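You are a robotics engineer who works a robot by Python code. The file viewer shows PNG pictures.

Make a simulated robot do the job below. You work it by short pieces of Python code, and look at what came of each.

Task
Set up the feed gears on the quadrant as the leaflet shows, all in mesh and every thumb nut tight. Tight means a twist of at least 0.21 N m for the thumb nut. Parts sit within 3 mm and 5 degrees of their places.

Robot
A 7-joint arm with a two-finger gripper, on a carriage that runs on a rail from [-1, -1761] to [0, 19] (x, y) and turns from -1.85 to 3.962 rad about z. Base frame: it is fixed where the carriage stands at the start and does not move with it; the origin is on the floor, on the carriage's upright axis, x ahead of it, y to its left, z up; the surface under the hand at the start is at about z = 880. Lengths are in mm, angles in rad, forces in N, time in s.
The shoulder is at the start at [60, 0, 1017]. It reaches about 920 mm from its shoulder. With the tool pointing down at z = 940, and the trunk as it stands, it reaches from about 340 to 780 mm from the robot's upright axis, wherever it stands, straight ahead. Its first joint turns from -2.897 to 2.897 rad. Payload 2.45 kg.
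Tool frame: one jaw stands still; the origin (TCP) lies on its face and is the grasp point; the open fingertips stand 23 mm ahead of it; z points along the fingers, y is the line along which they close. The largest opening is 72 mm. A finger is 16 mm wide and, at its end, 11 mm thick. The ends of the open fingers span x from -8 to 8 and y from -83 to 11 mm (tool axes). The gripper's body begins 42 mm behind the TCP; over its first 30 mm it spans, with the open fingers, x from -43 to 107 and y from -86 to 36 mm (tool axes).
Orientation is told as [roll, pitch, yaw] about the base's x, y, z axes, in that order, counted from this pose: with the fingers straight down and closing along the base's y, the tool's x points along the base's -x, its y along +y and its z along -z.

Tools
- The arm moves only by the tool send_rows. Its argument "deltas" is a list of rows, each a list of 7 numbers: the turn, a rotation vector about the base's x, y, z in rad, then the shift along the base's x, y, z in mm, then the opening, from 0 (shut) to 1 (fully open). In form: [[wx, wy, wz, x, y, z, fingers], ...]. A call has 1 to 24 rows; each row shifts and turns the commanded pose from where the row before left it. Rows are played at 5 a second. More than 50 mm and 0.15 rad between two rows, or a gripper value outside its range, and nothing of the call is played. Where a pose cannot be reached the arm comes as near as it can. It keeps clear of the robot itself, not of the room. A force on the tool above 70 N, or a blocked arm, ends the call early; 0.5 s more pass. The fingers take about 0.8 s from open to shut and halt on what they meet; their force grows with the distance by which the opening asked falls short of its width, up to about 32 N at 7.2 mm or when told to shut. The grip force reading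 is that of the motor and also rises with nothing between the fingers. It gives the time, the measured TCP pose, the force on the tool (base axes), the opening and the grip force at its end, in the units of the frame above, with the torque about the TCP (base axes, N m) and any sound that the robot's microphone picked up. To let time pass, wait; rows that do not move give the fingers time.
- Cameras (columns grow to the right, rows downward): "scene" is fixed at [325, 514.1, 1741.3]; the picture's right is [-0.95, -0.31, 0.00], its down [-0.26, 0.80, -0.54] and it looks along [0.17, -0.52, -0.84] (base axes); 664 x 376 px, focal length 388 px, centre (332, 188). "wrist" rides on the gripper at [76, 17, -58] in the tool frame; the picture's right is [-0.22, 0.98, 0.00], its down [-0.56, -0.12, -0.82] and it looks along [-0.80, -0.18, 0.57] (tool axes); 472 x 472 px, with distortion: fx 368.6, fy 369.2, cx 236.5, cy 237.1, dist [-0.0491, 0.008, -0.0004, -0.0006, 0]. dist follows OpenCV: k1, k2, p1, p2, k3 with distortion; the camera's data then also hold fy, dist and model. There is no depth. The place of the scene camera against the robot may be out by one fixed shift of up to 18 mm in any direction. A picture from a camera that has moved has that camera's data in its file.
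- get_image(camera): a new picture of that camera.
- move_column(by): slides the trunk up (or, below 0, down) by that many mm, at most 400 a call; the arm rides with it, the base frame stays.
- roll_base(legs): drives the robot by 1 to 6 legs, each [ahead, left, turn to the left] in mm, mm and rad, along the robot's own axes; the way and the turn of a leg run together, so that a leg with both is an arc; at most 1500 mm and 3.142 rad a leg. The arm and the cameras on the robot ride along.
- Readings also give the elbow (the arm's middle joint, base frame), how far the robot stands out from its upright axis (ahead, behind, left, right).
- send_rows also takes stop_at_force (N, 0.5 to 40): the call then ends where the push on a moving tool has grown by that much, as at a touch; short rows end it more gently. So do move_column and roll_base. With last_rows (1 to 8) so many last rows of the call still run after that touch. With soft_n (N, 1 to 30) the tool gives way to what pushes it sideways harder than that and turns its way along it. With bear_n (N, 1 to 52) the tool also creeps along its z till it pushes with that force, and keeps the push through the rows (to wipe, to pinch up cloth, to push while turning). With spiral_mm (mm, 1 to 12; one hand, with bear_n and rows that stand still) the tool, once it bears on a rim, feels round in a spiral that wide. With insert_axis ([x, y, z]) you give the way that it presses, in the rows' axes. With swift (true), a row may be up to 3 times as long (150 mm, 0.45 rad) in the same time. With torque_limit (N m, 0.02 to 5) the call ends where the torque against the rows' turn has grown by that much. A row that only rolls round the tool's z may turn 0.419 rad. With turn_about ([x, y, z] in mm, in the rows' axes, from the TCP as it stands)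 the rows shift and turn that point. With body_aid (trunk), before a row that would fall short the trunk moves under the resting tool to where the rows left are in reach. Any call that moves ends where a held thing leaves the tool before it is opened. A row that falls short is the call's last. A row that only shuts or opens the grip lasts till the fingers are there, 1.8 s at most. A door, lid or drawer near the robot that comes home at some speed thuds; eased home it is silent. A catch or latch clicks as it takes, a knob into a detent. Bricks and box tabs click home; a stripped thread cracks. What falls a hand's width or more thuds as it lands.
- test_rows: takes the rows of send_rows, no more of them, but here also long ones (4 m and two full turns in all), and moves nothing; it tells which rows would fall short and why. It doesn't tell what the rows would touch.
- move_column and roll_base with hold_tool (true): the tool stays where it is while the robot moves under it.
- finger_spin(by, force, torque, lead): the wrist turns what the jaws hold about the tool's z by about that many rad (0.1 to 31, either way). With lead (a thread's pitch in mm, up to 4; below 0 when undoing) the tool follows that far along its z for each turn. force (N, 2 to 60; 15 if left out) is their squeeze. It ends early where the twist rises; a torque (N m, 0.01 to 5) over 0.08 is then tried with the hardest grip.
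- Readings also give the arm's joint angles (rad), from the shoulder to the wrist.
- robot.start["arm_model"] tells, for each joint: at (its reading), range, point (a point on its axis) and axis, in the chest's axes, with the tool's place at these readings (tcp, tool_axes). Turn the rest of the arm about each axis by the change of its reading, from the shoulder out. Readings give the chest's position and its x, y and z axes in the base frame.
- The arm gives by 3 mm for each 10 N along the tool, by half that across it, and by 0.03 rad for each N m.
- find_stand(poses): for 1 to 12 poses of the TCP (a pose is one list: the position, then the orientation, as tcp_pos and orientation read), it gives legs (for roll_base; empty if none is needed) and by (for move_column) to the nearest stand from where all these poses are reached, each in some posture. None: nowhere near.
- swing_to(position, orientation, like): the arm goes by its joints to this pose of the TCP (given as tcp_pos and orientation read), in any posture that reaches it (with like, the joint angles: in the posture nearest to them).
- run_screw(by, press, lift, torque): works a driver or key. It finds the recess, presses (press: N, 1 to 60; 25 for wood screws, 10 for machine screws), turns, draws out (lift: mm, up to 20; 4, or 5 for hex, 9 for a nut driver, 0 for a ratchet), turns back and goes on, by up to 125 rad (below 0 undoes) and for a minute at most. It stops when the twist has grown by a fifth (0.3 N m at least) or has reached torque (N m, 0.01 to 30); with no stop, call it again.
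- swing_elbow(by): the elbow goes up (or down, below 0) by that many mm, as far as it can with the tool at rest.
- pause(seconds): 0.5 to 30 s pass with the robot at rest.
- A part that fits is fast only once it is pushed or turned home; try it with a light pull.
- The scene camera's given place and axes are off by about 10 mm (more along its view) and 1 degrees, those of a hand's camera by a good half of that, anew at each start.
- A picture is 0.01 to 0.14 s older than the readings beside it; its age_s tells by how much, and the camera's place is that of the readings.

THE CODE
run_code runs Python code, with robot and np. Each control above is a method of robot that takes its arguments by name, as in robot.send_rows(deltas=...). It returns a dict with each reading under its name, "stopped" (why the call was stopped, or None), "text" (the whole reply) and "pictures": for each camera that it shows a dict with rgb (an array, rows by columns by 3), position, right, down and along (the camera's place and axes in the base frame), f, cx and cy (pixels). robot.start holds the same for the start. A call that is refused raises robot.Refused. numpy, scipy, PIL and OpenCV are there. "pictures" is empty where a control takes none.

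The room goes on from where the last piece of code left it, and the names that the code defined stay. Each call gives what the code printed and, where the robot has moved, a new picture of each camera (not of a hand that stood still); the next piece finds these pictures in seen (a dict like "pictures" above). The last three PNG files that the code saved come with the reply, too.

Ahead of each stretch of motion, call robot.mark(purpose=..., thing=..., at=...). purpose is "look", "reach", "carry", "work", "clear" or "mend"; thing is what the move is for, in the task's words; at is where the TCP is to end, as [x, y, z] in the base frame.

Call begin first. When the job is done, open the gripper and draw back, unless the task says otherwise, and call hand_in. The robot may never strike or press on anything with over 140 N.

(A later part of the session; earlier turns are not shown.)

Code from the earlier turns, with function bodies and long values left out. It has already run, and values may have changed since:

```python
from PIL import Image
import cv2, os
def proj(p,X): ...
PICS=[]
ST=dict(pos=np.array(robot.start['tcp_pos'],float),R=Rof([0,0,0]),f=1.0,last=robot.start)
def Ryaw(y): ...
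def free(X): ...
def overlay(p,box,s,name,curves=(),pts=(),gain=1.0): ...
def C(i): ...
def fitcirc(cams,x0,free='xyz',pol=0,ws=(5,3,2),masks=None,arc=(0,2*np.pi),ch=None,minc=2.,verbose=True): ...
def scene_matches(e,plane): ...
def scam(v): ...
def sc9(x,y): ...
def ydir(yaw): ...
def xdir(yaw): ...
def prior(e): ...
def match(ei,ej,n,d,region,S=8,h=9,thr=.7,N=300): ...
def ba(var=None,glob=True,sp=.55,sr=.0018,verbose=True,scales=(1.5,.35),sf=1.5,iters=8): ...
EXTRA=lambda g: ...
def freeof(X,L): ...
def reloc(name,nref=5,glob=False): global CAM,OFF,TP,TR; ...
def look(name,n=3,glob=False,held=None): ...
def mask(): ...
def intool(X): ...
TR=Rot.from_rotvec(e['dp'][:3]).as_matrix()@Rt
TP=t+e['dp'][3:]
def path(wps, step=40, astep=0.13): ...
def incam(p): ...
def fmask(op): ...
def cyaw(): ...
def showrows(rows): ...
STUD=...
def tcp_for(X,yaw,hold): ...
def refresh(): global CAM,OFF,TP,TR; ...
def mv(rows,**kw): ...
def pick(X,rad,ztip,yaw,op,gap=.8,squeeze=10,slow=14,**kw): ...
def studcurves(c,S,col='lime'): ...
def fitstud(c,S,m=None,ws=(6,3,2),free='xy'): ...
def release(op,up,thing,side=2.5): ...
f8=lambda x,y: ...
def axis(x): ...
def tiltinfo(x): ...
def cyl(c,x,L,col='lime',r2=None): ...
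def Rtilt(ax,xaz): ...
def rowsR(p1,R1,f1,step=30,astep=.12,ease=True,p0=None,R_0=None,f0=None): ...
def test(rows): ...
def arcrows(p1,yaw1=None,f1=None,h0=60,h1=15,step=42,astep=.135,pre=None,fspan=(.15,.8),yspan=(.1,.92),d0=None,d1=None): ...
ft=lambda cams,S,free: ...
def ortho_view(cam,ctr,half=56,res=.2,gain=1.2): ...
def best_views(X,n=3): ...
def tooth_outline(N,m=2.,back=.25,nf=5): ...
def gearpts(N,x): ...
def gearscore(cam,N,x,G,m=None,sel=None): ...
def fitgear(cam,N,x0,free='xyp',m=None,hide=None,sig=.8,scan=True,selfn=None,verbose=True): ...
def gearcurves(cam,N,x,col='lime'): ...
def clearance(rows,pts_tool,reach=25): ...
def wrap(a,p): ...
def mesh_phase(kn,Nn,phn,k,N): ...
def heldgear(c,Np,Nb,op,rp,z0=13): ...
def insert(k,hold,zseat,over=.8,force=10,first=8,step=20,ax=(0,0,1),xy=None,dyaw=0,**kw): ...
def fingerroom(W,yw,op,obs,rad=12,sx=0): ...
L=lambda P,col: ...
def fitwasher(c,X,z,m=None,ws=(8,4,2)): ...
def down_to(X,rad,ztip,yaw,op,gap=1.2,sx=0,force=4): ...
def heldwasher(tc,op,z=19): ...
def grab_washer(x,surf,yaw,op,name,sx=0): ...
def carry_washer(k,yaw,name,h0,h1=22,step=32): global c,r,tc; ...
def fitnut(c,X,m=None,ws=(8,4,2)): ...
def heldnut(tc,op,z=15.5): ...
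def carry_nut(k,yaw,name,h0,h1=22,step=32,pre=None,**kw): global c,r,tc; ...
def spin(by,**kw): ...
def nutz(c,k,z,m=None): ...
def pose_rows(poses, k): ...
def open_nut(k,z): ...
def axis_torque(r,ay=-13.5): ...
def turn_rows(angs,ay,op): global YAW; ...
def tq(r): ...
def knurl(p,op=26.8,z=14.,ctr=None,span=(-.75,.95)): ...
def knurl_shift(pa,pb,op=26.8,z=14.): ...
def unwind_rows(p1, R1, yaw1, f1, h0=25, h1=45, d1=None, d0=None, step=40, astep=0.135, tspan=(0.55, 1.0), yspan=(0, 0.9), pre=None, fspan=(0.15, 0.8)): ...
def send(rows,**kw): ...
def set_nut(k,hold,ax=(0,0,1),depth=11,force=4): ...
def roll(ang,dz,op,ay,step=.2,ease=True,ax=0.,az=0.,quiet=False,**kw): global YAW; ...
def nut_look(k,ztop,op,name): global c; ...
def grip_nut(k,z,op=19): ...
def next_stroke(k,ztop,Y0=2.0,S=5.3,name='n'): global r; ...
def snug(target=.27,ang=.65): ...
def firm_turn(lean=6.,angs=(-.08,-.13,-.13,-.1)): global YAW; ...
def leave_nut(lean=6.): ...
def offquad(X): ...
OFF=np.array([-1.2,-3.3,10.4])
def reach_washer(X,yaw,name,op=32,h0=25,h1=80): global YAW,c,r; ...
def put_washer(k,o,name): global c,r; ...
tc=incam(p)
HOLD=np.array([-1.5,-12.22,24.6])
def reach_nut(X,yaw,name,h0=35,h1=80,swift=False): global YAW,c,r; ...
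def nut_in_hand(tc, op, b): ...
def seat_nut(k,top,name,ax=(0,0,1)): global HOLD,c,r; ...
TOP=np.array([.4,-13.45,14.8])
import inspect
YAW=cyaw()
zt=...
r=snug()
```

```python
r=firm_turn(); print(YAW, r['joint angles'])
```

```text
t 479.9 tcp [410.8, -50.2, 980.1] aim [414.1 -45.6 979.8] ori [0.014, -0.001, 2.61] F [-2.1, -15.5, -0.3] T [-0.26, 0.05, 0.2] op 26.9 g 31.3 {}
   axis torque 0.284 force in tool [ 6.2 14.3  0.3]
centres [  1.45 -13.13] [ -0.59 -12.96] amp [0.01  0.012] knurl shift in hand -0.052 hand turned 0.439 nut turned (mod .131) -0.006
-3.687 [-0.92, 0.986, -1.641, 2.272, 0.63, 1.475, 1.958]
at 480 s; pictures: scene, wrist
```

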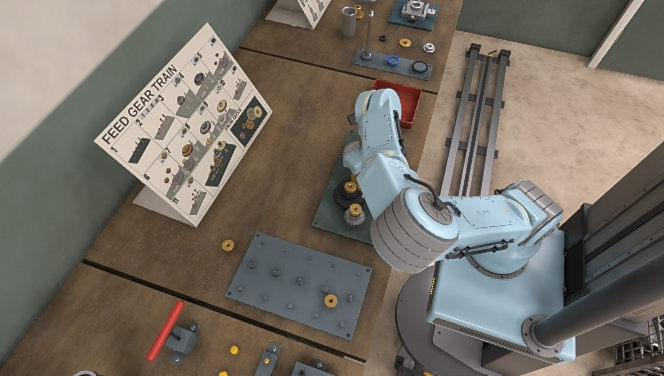

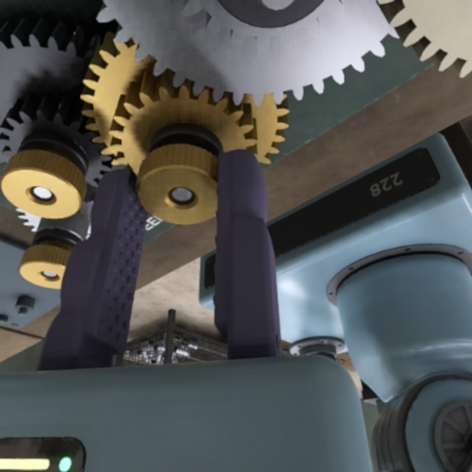

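```python
r=leave_nut()
c=look('nb_done'); x=nutz(c,3,STUD[3][2]+1,fmask(36)); print(OFF)
overlay(c,(60,20,330,290),3,'a.png',gain=1.1)
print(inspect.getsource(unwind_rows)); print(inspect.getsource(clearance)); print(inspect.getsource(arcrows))
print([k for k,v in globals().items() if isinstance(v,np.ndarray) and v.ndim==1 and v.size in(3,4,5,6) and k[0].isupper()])
```

```text
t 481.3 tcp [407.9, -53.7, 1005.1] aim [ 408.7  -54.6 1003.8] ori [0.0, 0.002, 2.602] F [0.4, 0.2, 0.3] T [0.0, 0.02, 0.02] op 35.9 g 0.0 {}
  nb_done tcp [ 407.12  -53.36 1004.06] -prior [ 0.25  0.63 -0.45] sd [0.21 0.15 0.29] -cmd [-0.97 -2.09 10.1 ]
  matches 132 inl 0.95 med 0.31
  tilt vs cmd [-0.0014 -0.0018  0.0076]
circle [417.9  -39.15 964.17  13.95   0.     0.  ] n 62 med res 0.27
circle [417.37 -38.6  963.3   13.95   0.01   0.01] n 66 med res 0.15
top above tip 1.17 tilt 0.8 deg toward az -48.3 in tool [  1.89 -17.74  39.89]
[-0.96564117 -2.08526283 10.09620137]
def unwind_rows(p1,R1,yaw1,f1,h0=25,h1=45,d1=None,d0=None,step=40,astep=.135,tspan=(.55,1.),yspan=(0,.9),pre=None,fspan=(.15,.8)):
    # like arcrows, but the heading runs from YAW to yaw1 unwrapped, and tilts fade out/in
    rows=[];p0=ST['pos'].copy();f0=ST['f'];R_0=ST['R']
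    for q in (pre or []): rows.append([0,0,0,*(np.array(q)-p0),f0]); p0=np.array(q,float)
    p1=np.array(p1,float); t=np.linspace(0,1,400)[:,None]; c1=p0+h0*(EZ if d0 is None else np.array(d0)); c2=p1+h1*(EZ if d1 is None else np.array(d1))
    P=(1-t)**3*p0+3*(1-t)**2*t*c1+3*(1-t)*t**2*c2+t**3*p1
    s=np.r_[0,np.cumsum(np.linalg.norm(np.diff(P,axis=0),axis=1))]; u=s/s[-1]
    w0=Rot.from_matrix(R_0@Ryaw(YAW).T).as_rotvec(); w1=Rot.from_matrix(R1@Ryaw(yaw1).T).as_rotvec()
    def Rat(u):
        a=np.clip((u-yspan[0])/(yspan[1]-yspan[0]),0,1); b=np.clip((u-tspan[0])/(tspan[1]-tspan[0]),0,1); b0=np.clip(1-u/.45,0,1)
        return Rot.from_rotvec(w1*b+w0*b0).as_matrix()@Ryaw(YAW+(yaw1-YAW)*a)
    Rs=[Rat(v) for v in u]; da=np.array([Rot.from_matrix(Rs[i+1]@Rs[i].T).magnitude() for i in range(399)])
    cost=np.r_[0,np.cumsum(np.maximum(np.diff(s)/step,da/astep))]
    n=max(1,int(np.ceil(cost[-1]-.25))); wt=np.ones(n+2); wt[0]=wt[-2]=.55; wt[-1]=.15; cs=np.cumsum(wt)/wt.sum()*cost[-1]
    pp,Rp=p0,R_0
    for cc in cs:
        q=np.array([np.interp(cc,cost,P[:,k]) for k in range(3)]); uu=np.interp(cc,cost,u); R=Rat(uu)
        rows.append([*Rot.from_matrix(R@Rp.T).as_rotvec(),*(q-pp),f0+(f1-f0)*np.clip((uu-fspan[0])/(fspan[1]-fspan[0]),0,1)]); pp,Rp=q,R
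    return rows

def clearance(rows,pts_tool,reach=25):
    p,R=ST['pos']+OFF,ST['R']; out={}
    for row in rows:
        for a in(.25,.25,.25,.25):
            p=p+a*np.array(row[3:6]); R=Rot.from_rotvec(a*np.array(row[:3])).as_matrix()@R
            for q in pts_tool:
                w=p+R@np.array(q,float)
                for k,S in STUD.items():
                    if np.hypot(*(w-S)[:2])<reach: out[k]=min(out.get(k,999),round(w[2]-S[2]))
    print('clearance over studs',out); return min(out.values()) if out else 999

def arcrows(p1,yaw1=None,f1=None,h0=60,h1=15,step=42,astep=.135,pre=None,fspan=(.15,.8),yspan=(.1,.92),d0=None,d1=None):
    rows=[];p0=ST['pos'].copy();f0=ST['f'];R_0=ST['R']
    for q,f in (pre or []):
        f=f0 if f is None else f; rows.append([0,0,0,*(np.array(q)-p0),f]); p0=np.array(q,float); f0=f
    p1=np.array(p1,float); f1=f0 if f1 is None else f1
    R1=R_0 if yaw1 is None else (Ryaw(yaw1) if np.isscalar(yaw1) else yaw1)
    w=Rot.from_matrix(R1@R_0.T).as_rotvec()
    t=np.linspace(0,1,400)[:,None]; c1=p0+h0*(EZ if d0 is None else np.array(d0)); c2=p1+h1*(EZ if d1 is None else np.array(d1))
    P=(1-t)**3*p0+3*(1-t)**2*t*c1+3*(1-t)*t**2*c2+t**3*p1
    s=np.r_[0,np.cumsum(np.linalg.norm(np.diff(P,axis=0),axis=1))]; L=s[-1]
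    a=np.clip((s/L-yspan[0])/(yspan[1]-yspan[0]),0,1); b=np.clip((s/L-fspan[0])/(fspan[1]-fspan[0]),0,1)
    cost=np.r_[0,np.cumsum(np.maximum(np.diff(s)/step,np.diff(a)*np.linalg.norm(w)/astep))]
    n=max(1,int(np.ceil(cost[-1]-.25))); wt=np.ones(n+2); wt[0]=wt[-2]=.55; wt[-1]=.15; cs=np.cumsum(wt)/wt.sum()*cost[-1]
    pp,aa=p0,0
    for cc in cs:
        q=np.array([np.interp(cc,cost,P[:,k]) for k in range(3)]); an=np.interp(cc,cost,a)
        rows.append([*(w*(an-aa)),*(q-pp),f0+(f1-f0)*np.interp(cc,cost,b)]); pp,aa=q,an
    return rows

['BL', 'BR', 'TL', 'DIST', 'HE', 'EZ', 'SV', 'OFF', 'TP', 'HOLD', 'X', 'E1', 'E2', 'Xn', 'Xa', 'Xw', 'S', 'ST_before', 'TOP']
at 481 s; pictures: scene, wrist, a.png
```

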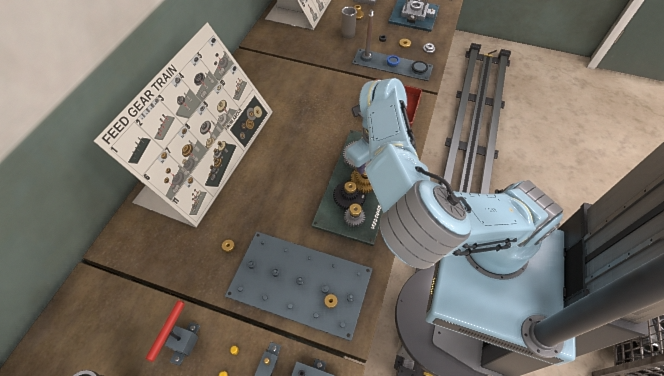

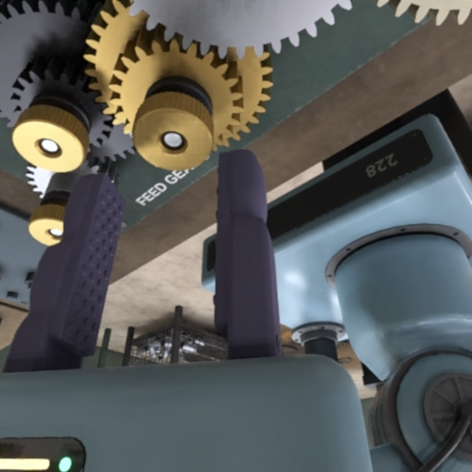

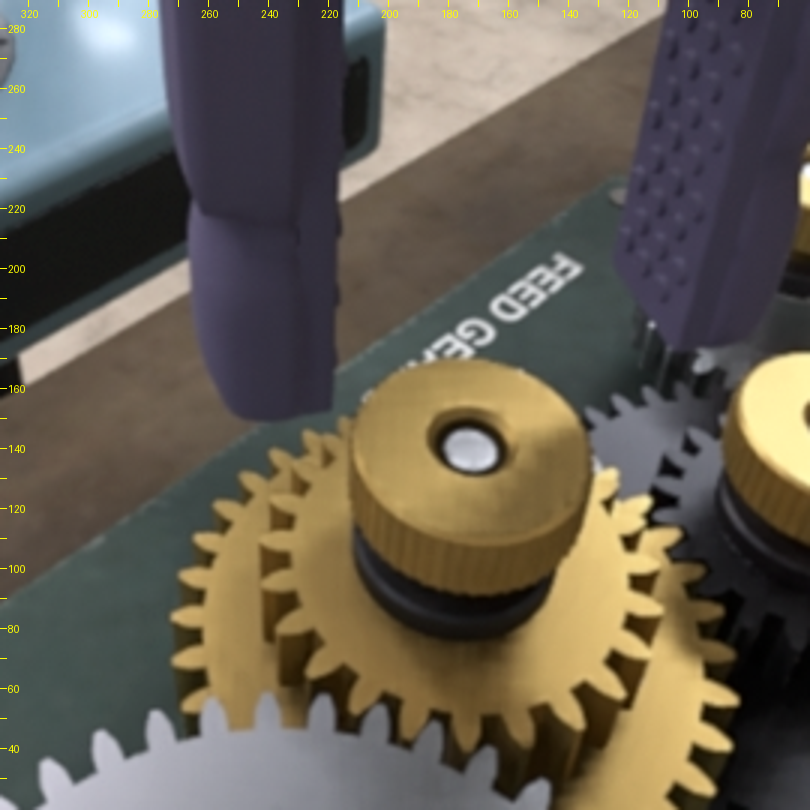

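```python
print(PICS[-1].keys())
Xc=np.array([403.1,275.6,900.9])
cands=[]
for i,e in enumerate(PICS):
    cc=e.get('cam') or e.get('c')
    if cc is None: continue
    d=Xc-cc['position']
    if d@cc['along']<20: continue
    uv=proj(cc,Xc[None])[0]
    if 20<uv[0]<450 and 20<uv[1]<350: cands.append((round(np.linalg.norm(d)),i,e.get('name'),uv.round()))
for q in sorted(cands,key=lambda a:a[0])[:12]: print(q)
```

```text
dict_keys(['name', 'pic', 'pos', 'ori', 'op', 'cmd', 'cmdR', 'dp'])
at 481 s; pictures: none, as the robot has not moved
```

```python
Xc=np.array([403.1,275.6,900.9]); Xa_=np.array([677.4,228.7,894.85])
def bestviews(X,n=3):
    cands=[]
    for i,e in enumerate(PICS):
        cc=C(i); d=X-cc['position']
        if d@cc['along']<20: continue
        uv=proj(cc,X[None])[0]
        if 20<uv[0]<450 and 20<uv[1]<330 and d@cc['along']/np.linalg.norm(d)>.75: cands.append((round(np.linalg.norm(d)),i,e.get('name'),uv.round()))
    return sorted(cands,key=lambda a:a[0])[:n]
def topdown(cc,X,z,half=70,s=3):
    g=np.arange(-half,half,1/s); XX,YY=np.meshgrid(X[0]+g,X[1]-g)
    uv=proj(cc,np.c_[XX.ravel(),YY.ravel(),np.full(XX.size,z)]).astype(np.float32)
    im=cv2.remap(cc['rgb'],uv[:,0].reshape(XX.shape),uv[:,1].reshape(XX.shape),cv2.INTER_CUBIC)
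    return im
bv=bestviews(Xc,6); print(bv); print(bestviews(Xa_,6))
ims=[topdown(C(q[1]),Xc,887) for q in bv[:4]]
Image.fromarray(np.vstack([np.hstack(ims[:2]),np.hstack(ims[2:4])])).save('a.png')
```

```text
[(165, 14, 'spd1', array([337.,  39.])), (188, 8, 'spb', array([ 23., 117.])), (205, 52, 'nd', array([285., 189.])), (236, 37, 'ne', array([322., 294.])), (317, 43, 'n1c', array([289., 302.])), (317, 48, 'n1_3', array([288., 307.]))]
[(191, 19, 'spa', array([443., 222.])), (230, 11, 'spl', array([208., 222.])), (278, 81, 'nb', array([ 38., 284.])), (320, 2, 'w2', array([400.,  64.])), (414, 31, 'wd_h', array([419., 302.])), (422, 24, 'g1h', array([346., 296.]))]
at 481 s; pictures: a.png
```

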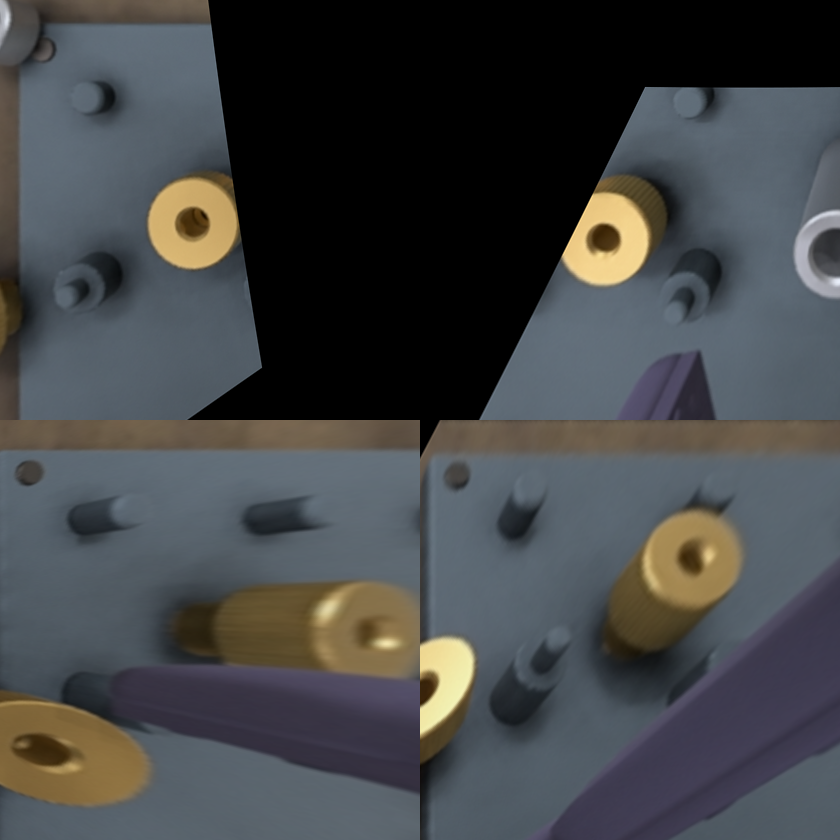

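```python
def reach_nut(X,yaw,name,h0=35,h1=80,astep=.135,go=True):
    global c,r,YAW
    tgt=X[:3]+[0,0,46]+ydir(yaw)*17.5
    robot.mark(purpose='reach',thing='thumb nut',at=(X[:3]+[0,0,15]+ydir(yaw)*15).tolist())
    rows=unwind_rows(tgt-OFF,Ryaw(yaw),yaw,36/72,h0=h0,h1=h1,step=44,astep=astep,yspan=(.03,.88)); showrows(rows); assert len(rows)<=23; assert test(rows+[[0,0,0,0,0,-33,.4]])
    cl=clearance(rows,[[0,6,23],[0,-20,23],[0,-45,23],[95,17,-42]],reach=26)
    if not go: return rows
    assert cl>5
    r=mv(rows,**(dict(swift=True) if astep>.14 else {})); YAW=yaw
    c=look(name); x,x2=fitnut(c,X,mask()); print(intool(x[:3]),intool(x2[:3]))
    overlay(c,(60,20,330,250),3,'a.png',cyl(c,x,9),gain=1.1); return x,x2
rows=reach_nut(Xc,1.8,'nc',h0=45,h1=110,astep=.28,go=False)
```

```text
[[407.0, -44.0, 1016.0], [406.0, -30.0, 1023.0], [405.0, -15.0, 1027.0], [404.0, 1.0, 1030.0], [403.0, 16.0, 1032.0], [402.0, 32.0, 1034.0], [401.0, 48.0, 1035.0], [400.0, 64.0, 1035.0], [399.0, 80.0, 1035.0], [397.0, 95.0, 1034.0], [396.0, 111.0, 1033.0], [395.0, 127.0, 1032.0], [394.0, 143.0, 1030.0], [393.0, 158.0, 1027.0], [392.0, 174.0, 1024.0], [391.0, 189.0, 1020.0], [390.0, 204.0, 1015.0], [389.0, 219.0, 1010.0], [389.0, 233.0, 1002.0], [388.0, 246.0, 994.0], [387.0, 263.0, 975.0], [386.0, 271.0, 953.0], [386.0, 272.0, 947.0]]
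every row is in reach
clearance over studs {3: 21, 2: 38, 1: 63}
at 481 s; pictures: scene, wrist
```

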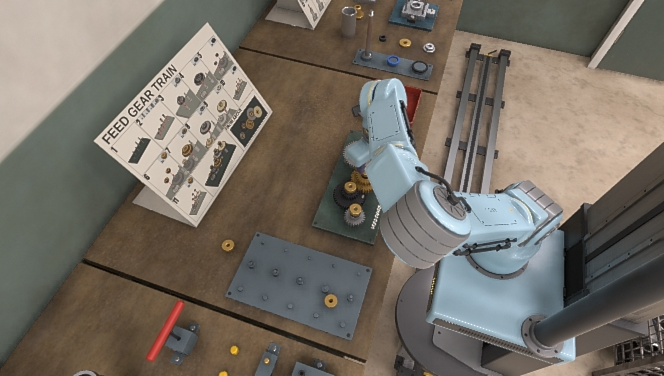

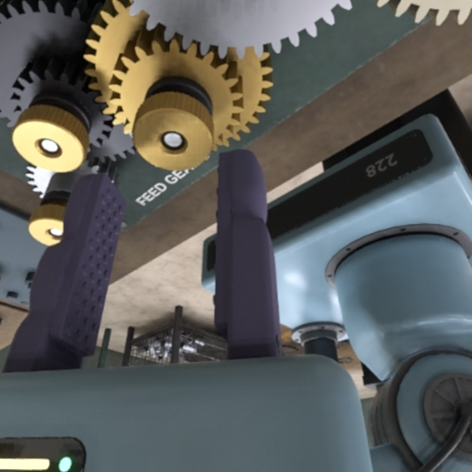

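```python
x,x2=reach_nut(Xc,1.8,'nc',h0=45,h1=110,astep=.28); print(x,OFF,r['joint angles'])
```

```text
[[407.0, -44.0, 1016.0], [406.0, -30.0, 1023.0], [405.0, -15.0, 1027.0], [404.0, 1.0, 1030.0], [403.0, 16.0, 1032.0], [402.0, 32.0, 1034.0], [401.0, 48.0, 1035.0], [400.0, 64.0, 1035.0], [399.0, 80.0, 1035.0], [397.0, 95.0, 1034.0], [396.0, 111.0, 1033.0], [395.0, 127.0, 1032.0], [394.0, 143.0, 1030.0], [393.0, 158.0, 1027.0], [392.0, 174.0, 1024.0], [391.0, 189.0, 1020.0], [390.0, 204.0, 1015.0], [389.0, 219.0, 1010.0], [389.0, 233.0, 1002.0], [388.0, 246.0, 994.0], [387.0, 263.0, 975.0], [386.0, 271.0, 953.0], [386.0, 272.0, 947.0]]
every row is in reach
clearance over studs {3: 21, 2: 38, 1: 63}
t 486.2 tcp [386.6, 270.9, 947.0] aim [386.  271.6 946.9] ori [0.003, 0.005, 1.804] F [0.3, -0.4, 0.1] T [-0.01, -0.04, 0.03] op 35.9 g 0.0 {}
  nc tcp [385.84 270.64 946.92] -prior [ 0.13 -0.21 -0.04] sd [0.18 0.13 0.24] -cmd [-1.15 -3.09 10.15]
  matches 126 inl 0.89 med 0.28
  tilt vs cmd [-0.0046  0.0022  0.0043]
circle [403.26 275.81 900.9   13.95   0.     0.  ] n 65 med res 0.27
circle [403.62 278.38 897.92  13.95   0.03  -0.04] n 67 med res 0.16
tilt 2.6 deg toward az -145.7
[ -1.17951823 -18.29098491  45.96064257] [ -3.61276581 -19.24969181  48.92552684]
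[403.25777266 275.80573571 900.9         13.95         0.           0.        ] [-1.14753864 -3.08715251 10.15430855] [-0.944, 0.454, -0.314, 2.086, 0.031, 0.742, -1.518]
at 486 s; pictures: scene, wrist, a.png
```

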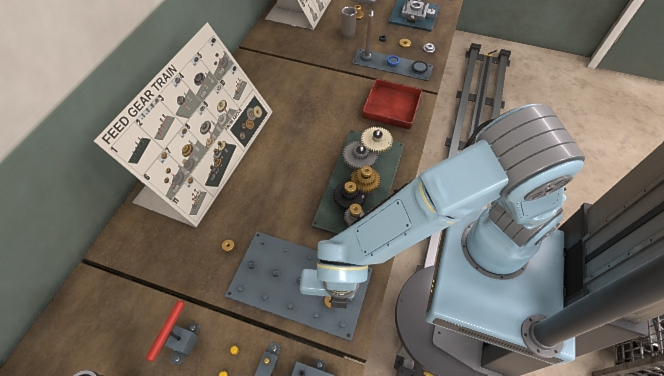

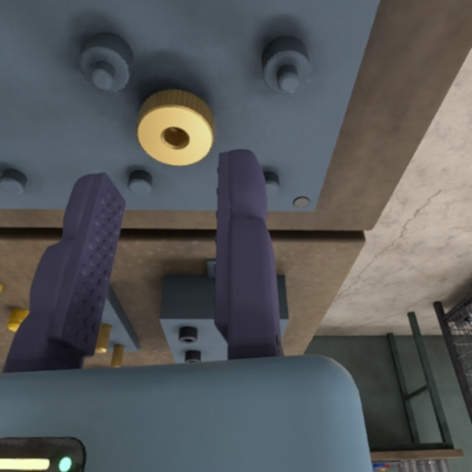

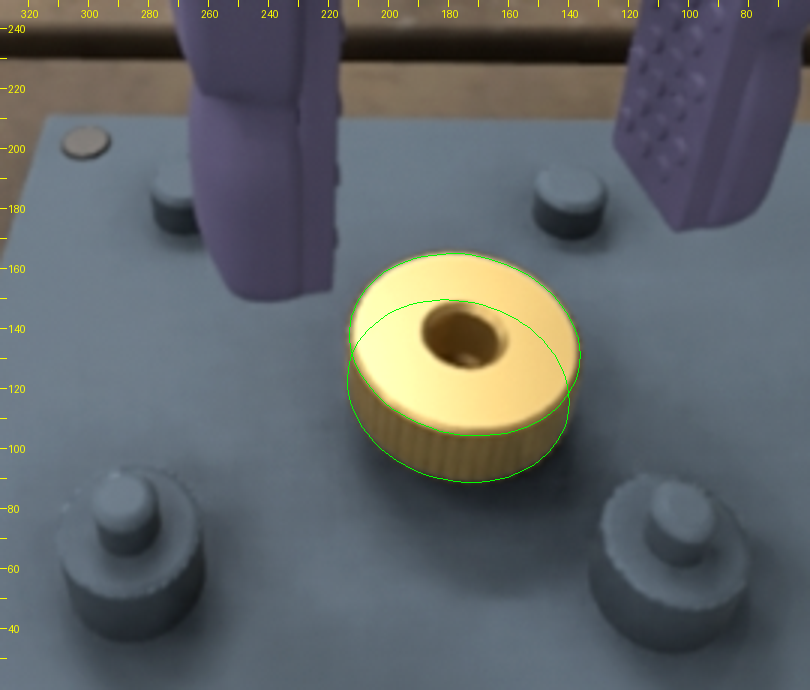

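```python
r=down_to(x,14.2,893.2,1.8,35.5,gap=.8)
assert not r['stopped']
r=mv([[0,0,0,0,0,0,19/72]]); assert 26<r['opening']<28
a,b=carry_nut(4,1.8,'nc_h',h0=170,h1=40,step=42); YAW=1.8
q,hole=nut_in_hand(tc,r['opening'],b); print(OFF)
```

```text
t 488.1 tcp [390.8, 272.9, 916.7] aim [388.6 272.4 916.2] ori [-0.005, -0.004, 1.801] F [0.2, 0.0, 0.0] T [-0.01, 0.0, 0.02] op 35.9 g 0.1 {}
t 489.2 tcp [390.9, 272.9, 916.9] aim [388.6 272.4 916.2] ori [-0.005, -0.004, 1.801] F [0.2, -0.8, 0.0] T [0.03, 0.0, 0.02] op 26.5 g 31.1 {}
[[389.0, 272.0, 926.0], [389.0, 270.0, 948.0], [391.0, 254.0, 984.0], [395.0, 226.0, 1011.0], [399.0, 191.0, 1030.0], [404.0, 153.0, 1042.0], [409.0, 114.0, 1050.0], [414.0, 75.0, 1054.0], [419.0, 36.0, 1055.0], [424.0, -4.0, 1054.0], [429.0, -43.0, 1049.0], [434.0, -82.0, 1039.0], [436.0, -100.0, 1028.0], [436.0, -102.0, 1023.0]]
every row is in reach
clearance over studs {1: 74, 2: 72, 3: 60, 4: 15}
t 492.5 tcp [438.1, -101.8, 1023.7] aim [ 436.3 -102.5 1023. ] ori [-0.005, -0.004, 1.801] F [-0.2, -0.2, -0.6] T [0.01, -0.02, 0.02] op 26.5 g 31.7 {}
[-0.25, 0.283, -0.611, 2.112, -0.017, 0.944, -2.557]
  nc_h tcp [ 437.84 -100.74 1022.12] -prior [ 0.74  0.98 -0.47] sd [0.21 0.14 0.26] -cmd [ 0.36 -1.36  9.25]
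  matches 246 inl 0.96 med 0.25
  tilt vs cmd [ 0.0058 -0.0034  0.0032]
circle [ -1.59 -13.04  15.5   13.95   0.     0.  ] n 52 med res 0.54
circle [ -4.19 -14.69  18.18  13.95   0.     0.  ] n 53 med res 0.09
circle [ -3.91 -14.52  17.92  13.95   0.01   0.01] n 52 med res 0.07
tilt 0.5 deg toward az -47.2
centre by rim [ -0.86 -13.25  15.11] by bore [ -0.2  -13.01  15.51]
[ 0.35927224 -1.36418041  9.2475369 ]
at 492 s; pictures: scene, wrist, a.png
```

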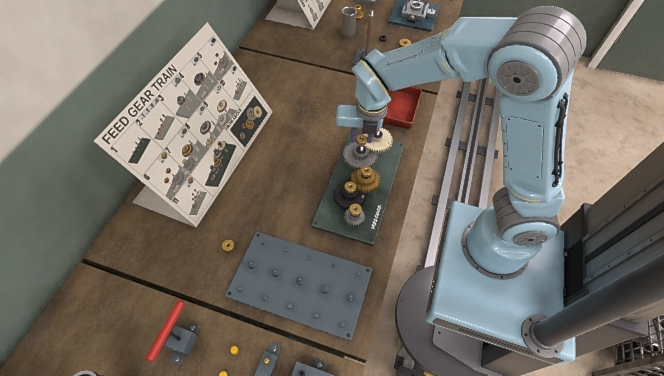

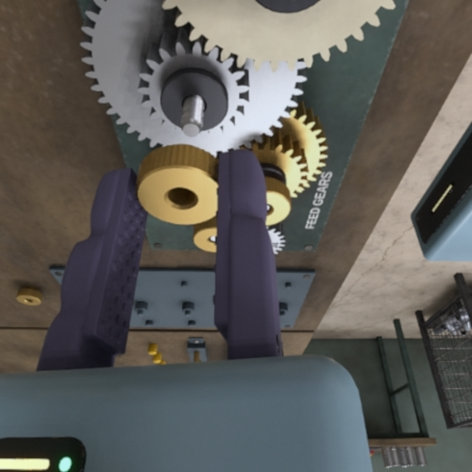

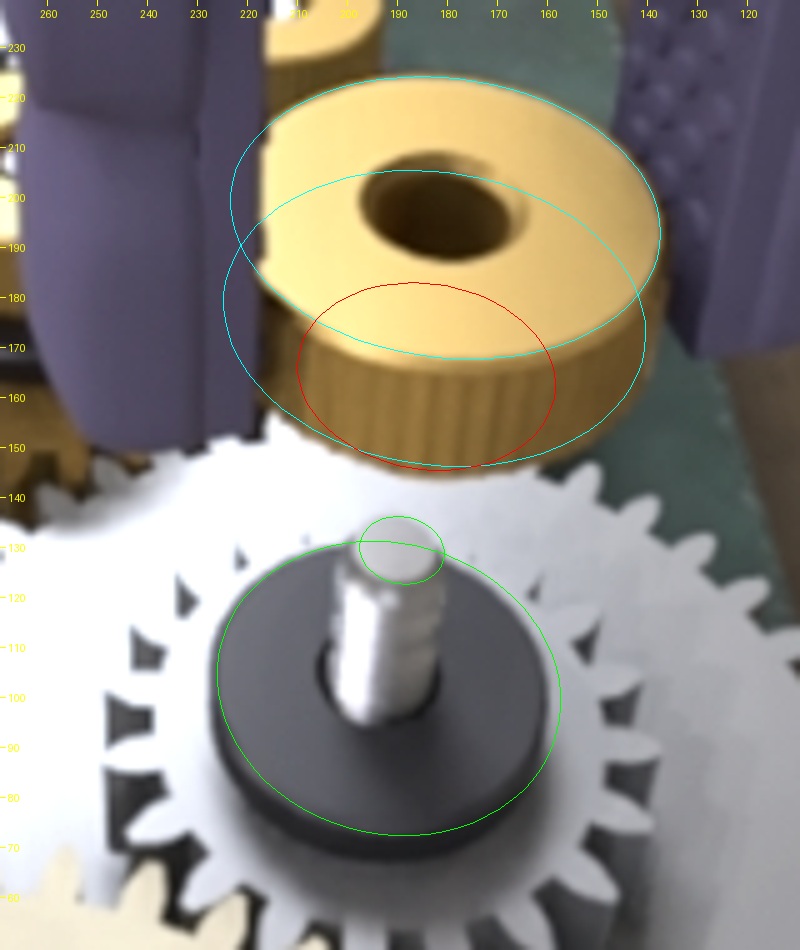

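```python
print(STUD[4])
w=fitcirc([c],[*STUD[4][:2],STUD[4][2]-14.9,13],'xy',pol=-1,ws=(4,2))
print(w[:2]-STUD[4][:2])
overlay(c,(170,85,215,145),16,'a.png',studcurves(c,STUD[4]),gain=1.0)
```

```text
[449.96496135 -99.27042794 977.        ]
circle [449.17 -99.52 962.1   13.     0.     0.  ] n 43 med res 0.13
[-0.79491128 -0.25343099]
at 492 s; pictures: a.png
```

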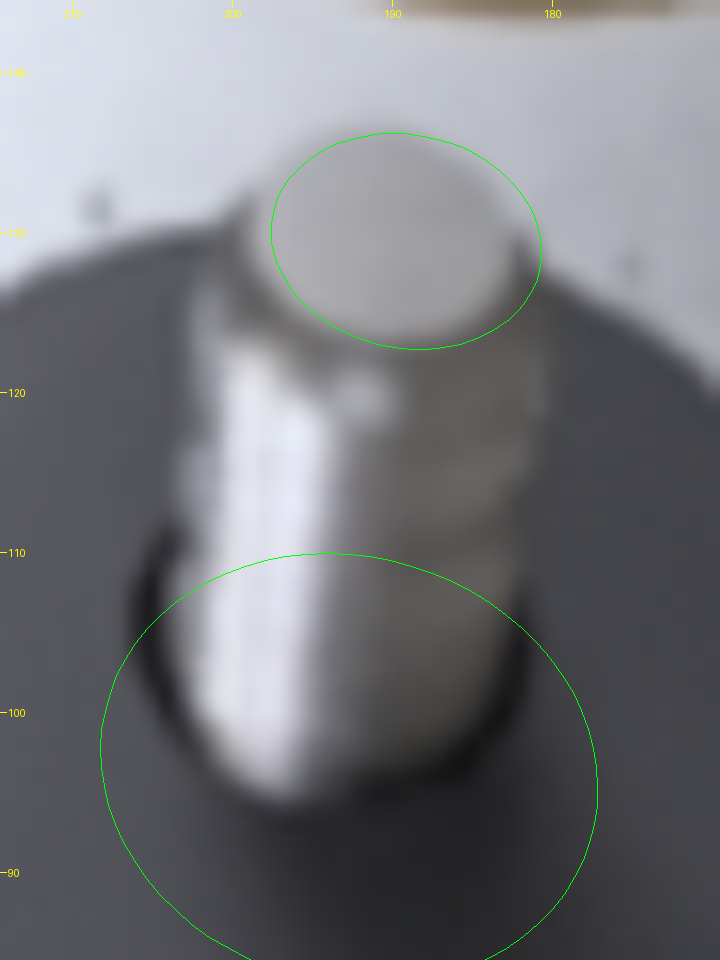

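```python
STUD4_old=STUD[4].copy(); STUD[4]=STUD[4]+[-.55,-.1,0]
def seat_nut(k,top,name,ax=(0,0,1),force=10):
    global r,c,HOLD
    HOLD=np.array(top)+np.array(ax)*15.4
    r=set_nut(k,HOLD,ax=ax,force=force)
    c=look(name,held=(15,13,33)); e=TP+TR@HOLD-STUD[k]; print('bottom against tip',e.round(2))
    overlay(c,(110,70,270,240),4,'a.png',gain=1.1); return e
TOP=np.array([-.7,-13.25,14.95]); e=seat_nut(4,TOP,'nc_t')
```

```text
corr [-1.16 -2.36  0.  ] rot [-0.0058  0.0034  0.    ] gap 14.8
STOPPED: stopped in row 8: the force on the tool changed by as much as was asked; the commanded pose now lies on the row's line, as far along as the tool got
t 494.7 tcp [436.5, -104.0, 999.7] aim [ 436.5 -104.   999.7] ori [0.002, 0.0, 1.805] F [2.0, 4.8, -0.4] T [0.08, -0.01, 0.04] op 26.5 g 32.0 {}
  nc_t tcp [ 436.72 -102.89  998.87] -prior [0.4  1.13 0.31] sd [0.12 0.07 0.07] -cmd [ 0.58 -0.25  8.42]
  matches 396 inl 0.91 med 0.2
  tilt vs cmd [ 0.0048 -0.0032  0.0049]
bottom against tip [ 0.03  0.21 -8.48]
at 495 s; pictures: scene, wrist, a.png
```

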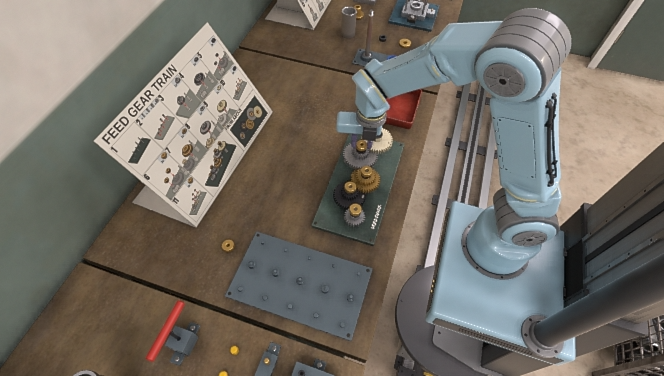

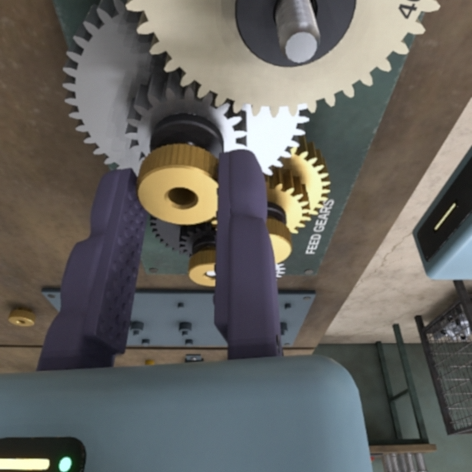

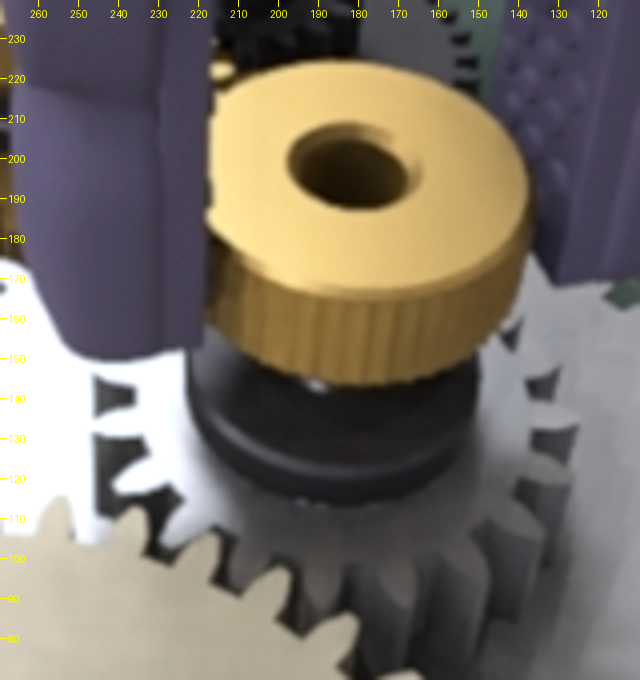

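```python
TOP=np.array([-1.3,-13.5,15.5])
robot.mark(purpose='work',thing='thumb nut',at=(ST['pos']+OFF-[0,0,5]).tolist())
r=mv([[0,0,0,.3,.7,-.4,ST['f']]]); OFF=OFF-[.3,.7,0]
YAW=cyaw(); zt=(TP+TR@TOP)[2]; print(YAW,zt-STUD[4][2])
r=roll(-4.9,-.9,19,-13.4,ax=TOP[0],az=24,step=.22,swift=True,torque_limit=.2); zt-=1.0
if not r['stopped']:
    zt=next_stroke(4,zt,Y0=1.8,S=5.3,name='nc1'); print(zt-STUD[4][2],OFF)
```

```text
t 495.0 tcp [436.5, -104.0, 999.7] aim [ 437.  -102.2  998.5] ori [0.002, 0.0, 1.805] F [1.9, 5.2, -0.3] T [0.12, -0.03, 0.02] op 26.5 g 31.5 {}
1.8000112487265778 6.368306084532037
t 500.2 yaw -3.10 tcp [451.0, -113.8, 998.6] aim [ 451.1 -111.9  997.6] F [1.7, 3.5, -0.6] Tz -0.03 axis torque -0.001 op 26.5 g 32.0 j7 1.061
t 501.7 tcp [450.3, -119.7, 998.9] aim [ 450.1 -117.3  997.9] ori [0.0, -0.003, -3.099] F [-0.2, 0.5, -0.6] T [-0.02, 0.0, -0.04] op 36.5 g 0.1 {}
t 505.5 yaw 1.80 tcp [431.3, -104.5, 999.1] aim [ 431.9 -103.5  997.9] F [-0.9, 0.0, -0.7] Tz -0.01 axis torque -0.014 op 36.5 g 0.2 j7 -2.564
  nc1 tcp [ 431.39 -104.76  998.63] -prior [ 0.32  0.41 -0.07] sd [0.13 0.06 0.06] -cmd [-0.18 -2.27  9.18]
  matches 449 inl 0.82 med 0.25
   nut top above tip 5.54 in tool [ -1.1 -18.8  16.1]
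t 506.2 tcp [437.5, -103.7, 1000.1] aim [ 436.3 -102.5  998. ] ori [-0.003, -0.001, 1.802] F [3.0, -0.7, 2.0] T [0.03, -0.07, 0.0] op 26.9 g 26.2 {}
t 511.4 yaw -3.50 tcp [444.6, -112.5, 998.0] aim [ 444.7 -112.1  996.9] F [4.4, 1.4, 2.4] Tz -0.02 axis torque 0.029 op 26.9 g 26.1 j7 1.347
4.483367098822896 [ 0.09749532 -1.47731122  8.95082035]
at 511 s; pictures: scene, wrist
```

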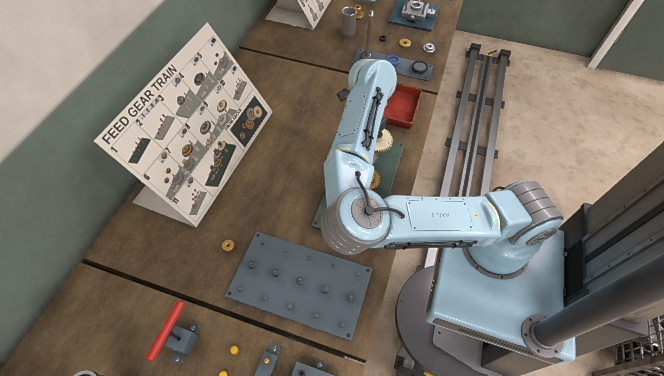

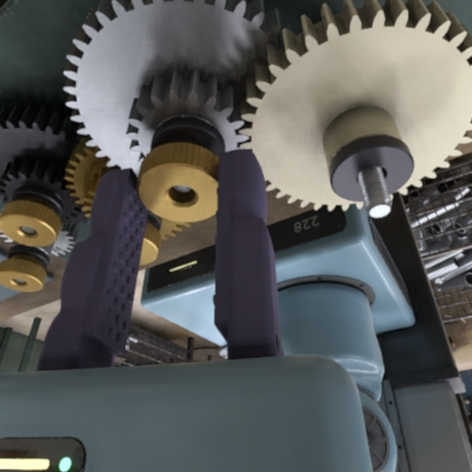

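```python
print(r['elbow'],r['joint angles'])
for i in range(4):
    zt=next_stroke(4,zt,Y0=1.8,S=5.3,name='nc%d'%(i+2)); print(zt-STUD[4][2],OFF,r['elbow'])
    if r['stopped']: break
```

```text
[387.0, 206.7, 1149.5] [-0.658, 1.265, -1.817, 2.108, 0.529, 1.988, 1.347]
t 513.1 tcp [443.5, -118.2, 998.1] aim [ 443.1 -116.3  997. ] ori [-0.008, -0.002, 2.782] F [-0.1, 0.3, 0.9] T [-0.03, 0.02, -0.02] op 35.7 g 0.1 {}
t 517.2 yaw 1.80 tcp [431.3, -103.1, 996.6] aim [ 431.9 -103.5  997. ] F [0.5, -0.4, 0.2] Tz 0.0 axis torque 0.009 op 35.7 g 0.2 j7 -2.566
  nc2 tcp [ 431.02 -103.4   996.63] -prior [ 0.07 -0.05 -0.11] sd [0.11 0.06 0.06] -cmd [-0.74 -1.39  8.57]
  matches 549 inl 0.81 med 0.24
   nut top above tip 4.47 in tool [  0.4 -18.8  15.2]
t 518.2 tcp [435.4, -103.0, 997.3] aim [ 436.2 -102.5  996.9] ori [-0.003, -0.004, 1.801] F [-0.5, 2.7, -1.1] T [0.01, -0.02, -0.05] op 26.9 g 31.3 {}
t 523.4 yaw -3.50 tcp [445.3, -112.1, 995.7] aim [ 444.6 -112.   995.8] F [1.4, 2.5, 0.7] Tz 0.0 axis torque 0.006 op 26.9 g 31.5 j7 1.353
3.414632196284856 [-0.23835162 -1.44387777  8.68742781] [385.5, 206.4, 1151.7]
t 524.6 tcp [443.6, -117.7, 995.2] aim [ 443.1 -116.2  995.9] ori [-0.005, -0.004, 2.791] F [-0.1, 0.1, 0.3] T [-0.02, -0.04, -0.01] op 35.9 g 0.1 {}
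t 528.7 yaw 1.80 tcp [433.3, -103.8, 997.1] aim [ 431.9 -103.5  995.9] F [-0.3, -0.4, -0.1] Tz 0.03 axis torque 0.036 op 35.9 g 0.0 j7 -2.567
  nc3 tcp [ 432.06 -104.02  995.91] -prior [-0.01 -0.21 -0.34] sd [0.11 0.05 0.05] -cmd [-0.1  -2.    8.66]
  matches 533 inl 0.82 med 0.21
   nut top above tip 3.38 in tool [ -0.5 -17.9  15.5]
t 529.3 tcp [436.9, -102.5, 996.9] aim [ 436.3 -102.5  995.9] ori [0.0, -0.002, 1.803] F [1.8, -1.8, 0.8] T [-0.01, -0.04, 0.01] op 26.5 g 24.7 {}
t 534.5 yaw -3.50 tcp [445.9, -111.9, 994.8] aim [ 444.7 -112.1  994.8] F [4.2, -2.1, 0.9] Tz -0.04 axis torque 0.023 op 26.2 g 31.7 j7 1.353
2.327755826574503 [-0.18232547 -1.6666432   8.66736348] [389.8, 208.0, 1148.2]
t 535.6 tcp [443.4, -117.2, 994.8] aim [ 443.1 -116.3  994.8] ori [-0.002, 0.0, 2.782] F [0.6, -0.5, 0.5] T [0.02, 0.01, -0.06] op 36.2 g 0.0 {}
t 539.6 yaw 1.80 tcp [432.6, -104.3, 994.1] aim [ 431.9 -103.5  994.8] F [0.1, -0.1, -0.4] Tz 0.02 axis torque 0.022 op 36.2 g 0.0 j7 -2.553
  nc4 tcp [ 431.46 -103.54  994.2 ] -prior [-0.23  0.91  0.56] sd [0.11 0.05 0.06] -cmd [-0.6  -1.71  8.05]
  matches 551 inl 0.83 med 0.23
   nut top above tip 2.35 in tool [  0.  -18.4  14.9]
t 540.3 tcp [438.1, -102.8, 995.5] aim [ 436.3 -102.4  994.9] ori [-0.005, -0.004, 1.8] F [0.4, 0.3, -0.1] T [-0.05, -0.01, 0.01] op 26.7 g 25.1 {}
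STOPPED: stopped in row 21: the torque grew by the amount asked; the commanded pose is now the measured one
t 545.2 yaw -2.76 tcp [455.6, -110.6, 995.1] aim [ 454.5 -111.9  993.9] F [0.5, 0.9, -0.5] Tz -0.1 axis torque -0.089 op 26.7 g 31.2 j7 0.827
1.4474512453906527 [-0.3482981  -1.68574932  8.23586628] [363.8, 202.5, 1198.0]
at 545 s; pictures: scene, wrist
```

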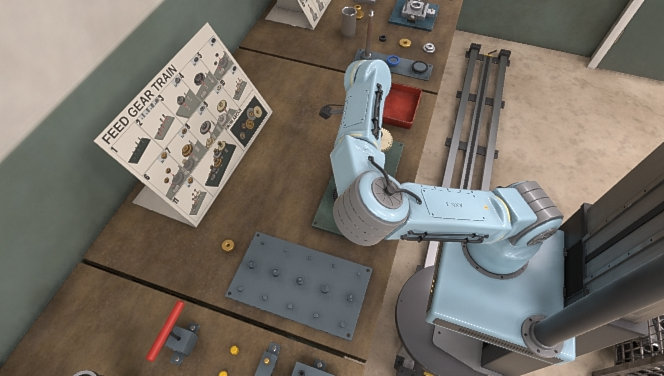

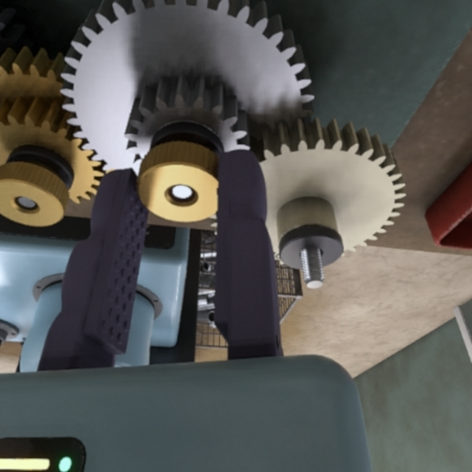

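```python
r=snug(ang=.55)
r=firm_turn(); print(YAW, r['joint angles'],r['elbow'])
```

```text
baseline -0.06 -0.054
t 547.9 yaw -3.31 tcp [448.9, -112.1, 994.3] aim [ 447.3 -112.6  993.9] F [2.4, 0.4, 0.0] Tz 0.23 axis torque 0.261 op 26.7 g 31.7 j7 1.21
centres [  0.6  -12.48] [  0.25 -13.67] amp [0.012 0.006] knurl shift in hand -0.059 hand turned 0.533 nut turned (mod .131) -0.050
t 549.5 tcp [444.1, -111.1, 995.8] aim [ 445.3 -105.5  993.9] ori [0.013, 0.002, 2.547] F [-4.7, -16.8, 1.8] T [-0.33, 0.16, 0.18] op 26.7 g 31.5 {}
   axis torque 0.257 force in tool [ 5.7 16.5 -1.8]
centres [  0.19 -13.67] [ -1.11 -12.26] amp [0.006 0.014] knurl shift in hand 0.036 hand turned 0.447 nut turned (mod .131) -0.041
-3.7479999999999998 [-0.66, 1.325, -1.864, 2.119, 0.508, 2.058, 1.524] [391.9, 211.6, 1125.7]
at 550 s; pictures: scene, wrist
```

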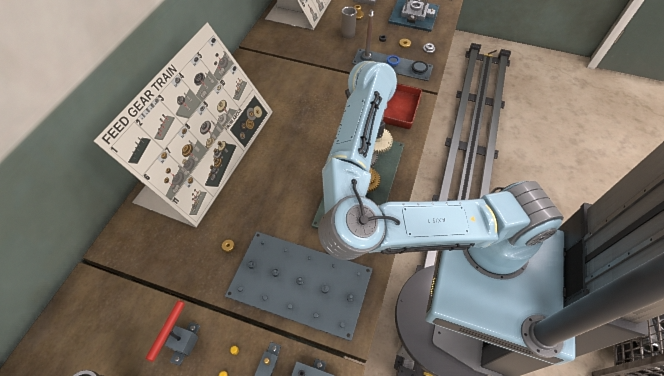

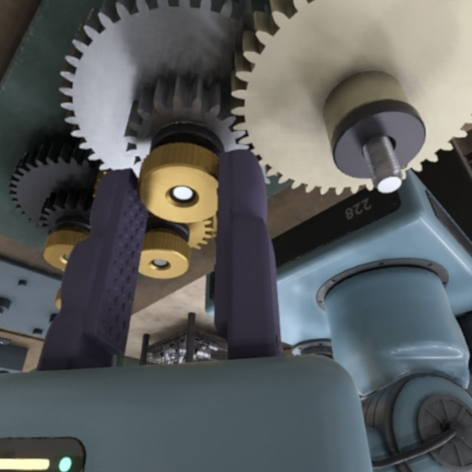

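```python
r=leave_nut()
c=look('nc_done'); x=nutz(c,4,STUD[4][2]+1,fmask(36)); print(OFF)
overlay(c,(60,20,330,290),3,'a.png',gain=1.1)
rows=reach_nut(Xa_,1.7,'na',h0=45,h1=100,astep=.28,go=False)
print(robot.test_rows(deltas=[[float(v) for v in q] for q in rows])['text'])
```

```text
t 551.0 tcp [441.0, -112.4, 1019.4] aim [ 439.3 -114.1 1017.9] ori [-0.005, 0.002, 2.546] F [-0.2, 0.3, 0.3] T [-0.01, 0.01, 0.02] op 36.1 g 0.1 {}
  nc_done tcp [ 440.2  -112.3  1019.45] -prior [-0.26  0.06  0.16] sd [0.32 0.27 0.32] -cmd [0.58 0.16 9.74]
  matches 40 inl 0.75 med 0.29
  tilt vs cmd [ 0.0016 -0.0033  0.0103]
circle [449.41 -99.37 978.39  13.95   0.     0.  ] n 58 med res 0.42
circle [448.32 -97.29 975.64  13.95   0.04  -0.02] n 71 med res 0.23
top above tip 1.39 tilt 2.5 deg toward az -110.5 in tool [  0.29 -15.74  41.12]
[0.57890481 0.16337566 9.74382811]
[[447.0, -102.0, 1031.0], [457.0, -87.0, 1036.0], [467.0, -71.0, 1039.0], [478.0, -55.0, 1041.0], [488.0, -39.0, 1041.0], [499.0, -22.0, 1041.0], [509.0, -6.0, 1041.0], [519.0, 10.0, 1040.0], [530.0, 26.0, 1038.0], [540.0, 42.0, 1037.0], [550.0, 58.0, 1034.0], [561.0, 74.0, 1032.0], [571.0, 89.0, 1029.0], [581.0, 105.0, 1025.0], [592.0, 121.0, 1021.0], [602.0, 136.0, 1016.0], [612.0, 152.0, 1011.0], [622.0, 167.0, 1005.0], [631.0, 182.0, 997.0], [640.0, 196.0, 988.0], [654.0, 217.0, 968.0], [660.0, 226.0, 947.0], [660.0, 226.0, 941.0]]
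every row is in reach
clearance over studs {4: 22, 2: 69}
every row is in reach
at 551 s; pictures: scene, wrist, a.png
```

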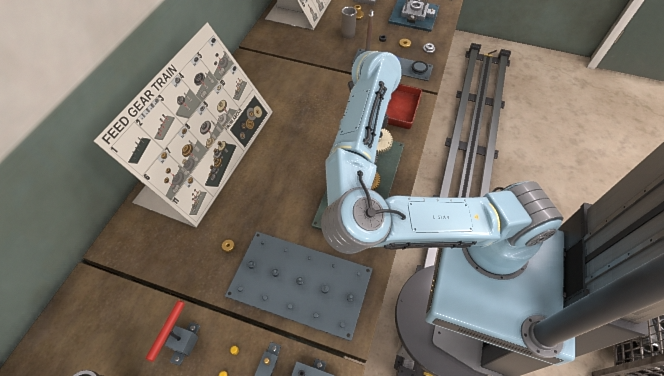

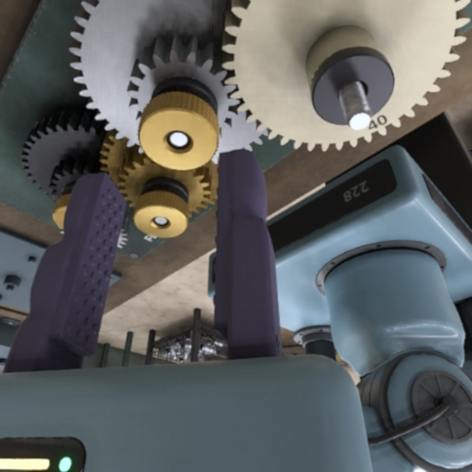

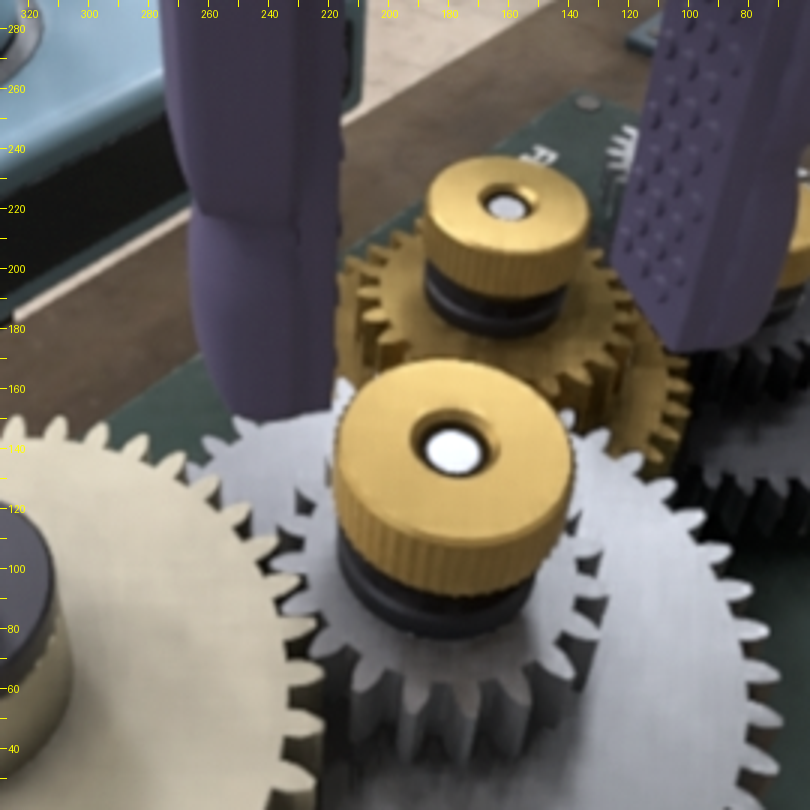

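```python
OFF[:]=[-.5,-2.5,9.8]
x,x2=reach_nut(Xa_,1.7,'na',h0=45,h1=100,astep=.28); print(x,OFF,r['joint angles'],r['elbow'])
```

```text
[[446.0, -105.0, 1031.0], [456.0, -89.0, 1036.0], [466.0, -73.0, 1039.0], [477.0, -57.0, 1041.0], [487.0, -41.0, 1041.0], [498.0, -24.0, 1041.0], [508.0, -8.0, 1041.0], [519.0, 8.0, 1040.0], [529.0, 24.0, 1038.0], [540.0, 40.0, 1037.0], [550.0, 56.0, 1034.0], [560.0, 72.0, 1032.0], [571.0, 88.0, 1029.0], [581.0, 104.0, 1025.0], [591.0, 120.0, 1021.0], [601.0, 136.0, 1016.0], [611.0, 151.0, 1011.0], [621.0, 167.0, 1005.0], [631.0, 182.0, 997.0], [640.0, 196.0, 988.0], [654.0, 217.0, 968.0], [660.0, 226.0, 947.0], [660.0, 226.0, 941.0]]
every row is in reach
clearance over studs {4: 22, 2: 69}
t 556.0 tcp [661.3, 228.5, 940.2] aim [660.  226.4 940.8] ori [-0.002, 0.003, 1.71] F [-0.8, -0.5, -0.2] T [0.0, 0.01, 0.03] op 36.1 g 0.1 {}
  na tcp [661.09 227.62 940.51] -prior [-0.07 -0.45  0.6 ] sd [0.12 0.08 0.15] -cmd [ 0.57 -1.32  9.51]
  matches 138 inl 0.95 med 0.22
  tilt vs cmd [-0.0029 -0.0026  0.0088]
circle [677.55 228.52 894.85  13.95   0.     0.  ] n 66 med res 0.19
circle [677.97 230.44 892.56  13.95   0.03  -0.04] n 70 med res 0.14
tilt 2.6 deg toward az -146.6
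[  1.21652605 -16.32341486  45.70412921] [ -0.63374011 -17.00505788  47.99161744]
[677.54687082 228.52341434 894.85        13.95         0.           0.        ] [ 0.57044601 -1.32085189  9.50835973] [-0.546, 0.918, -0.368, 1.182, -0.037, 1.292, -1.904] [361.8, 166.4, 1236.2]
at 556 s; pictures: scene, wrist, a.png
```

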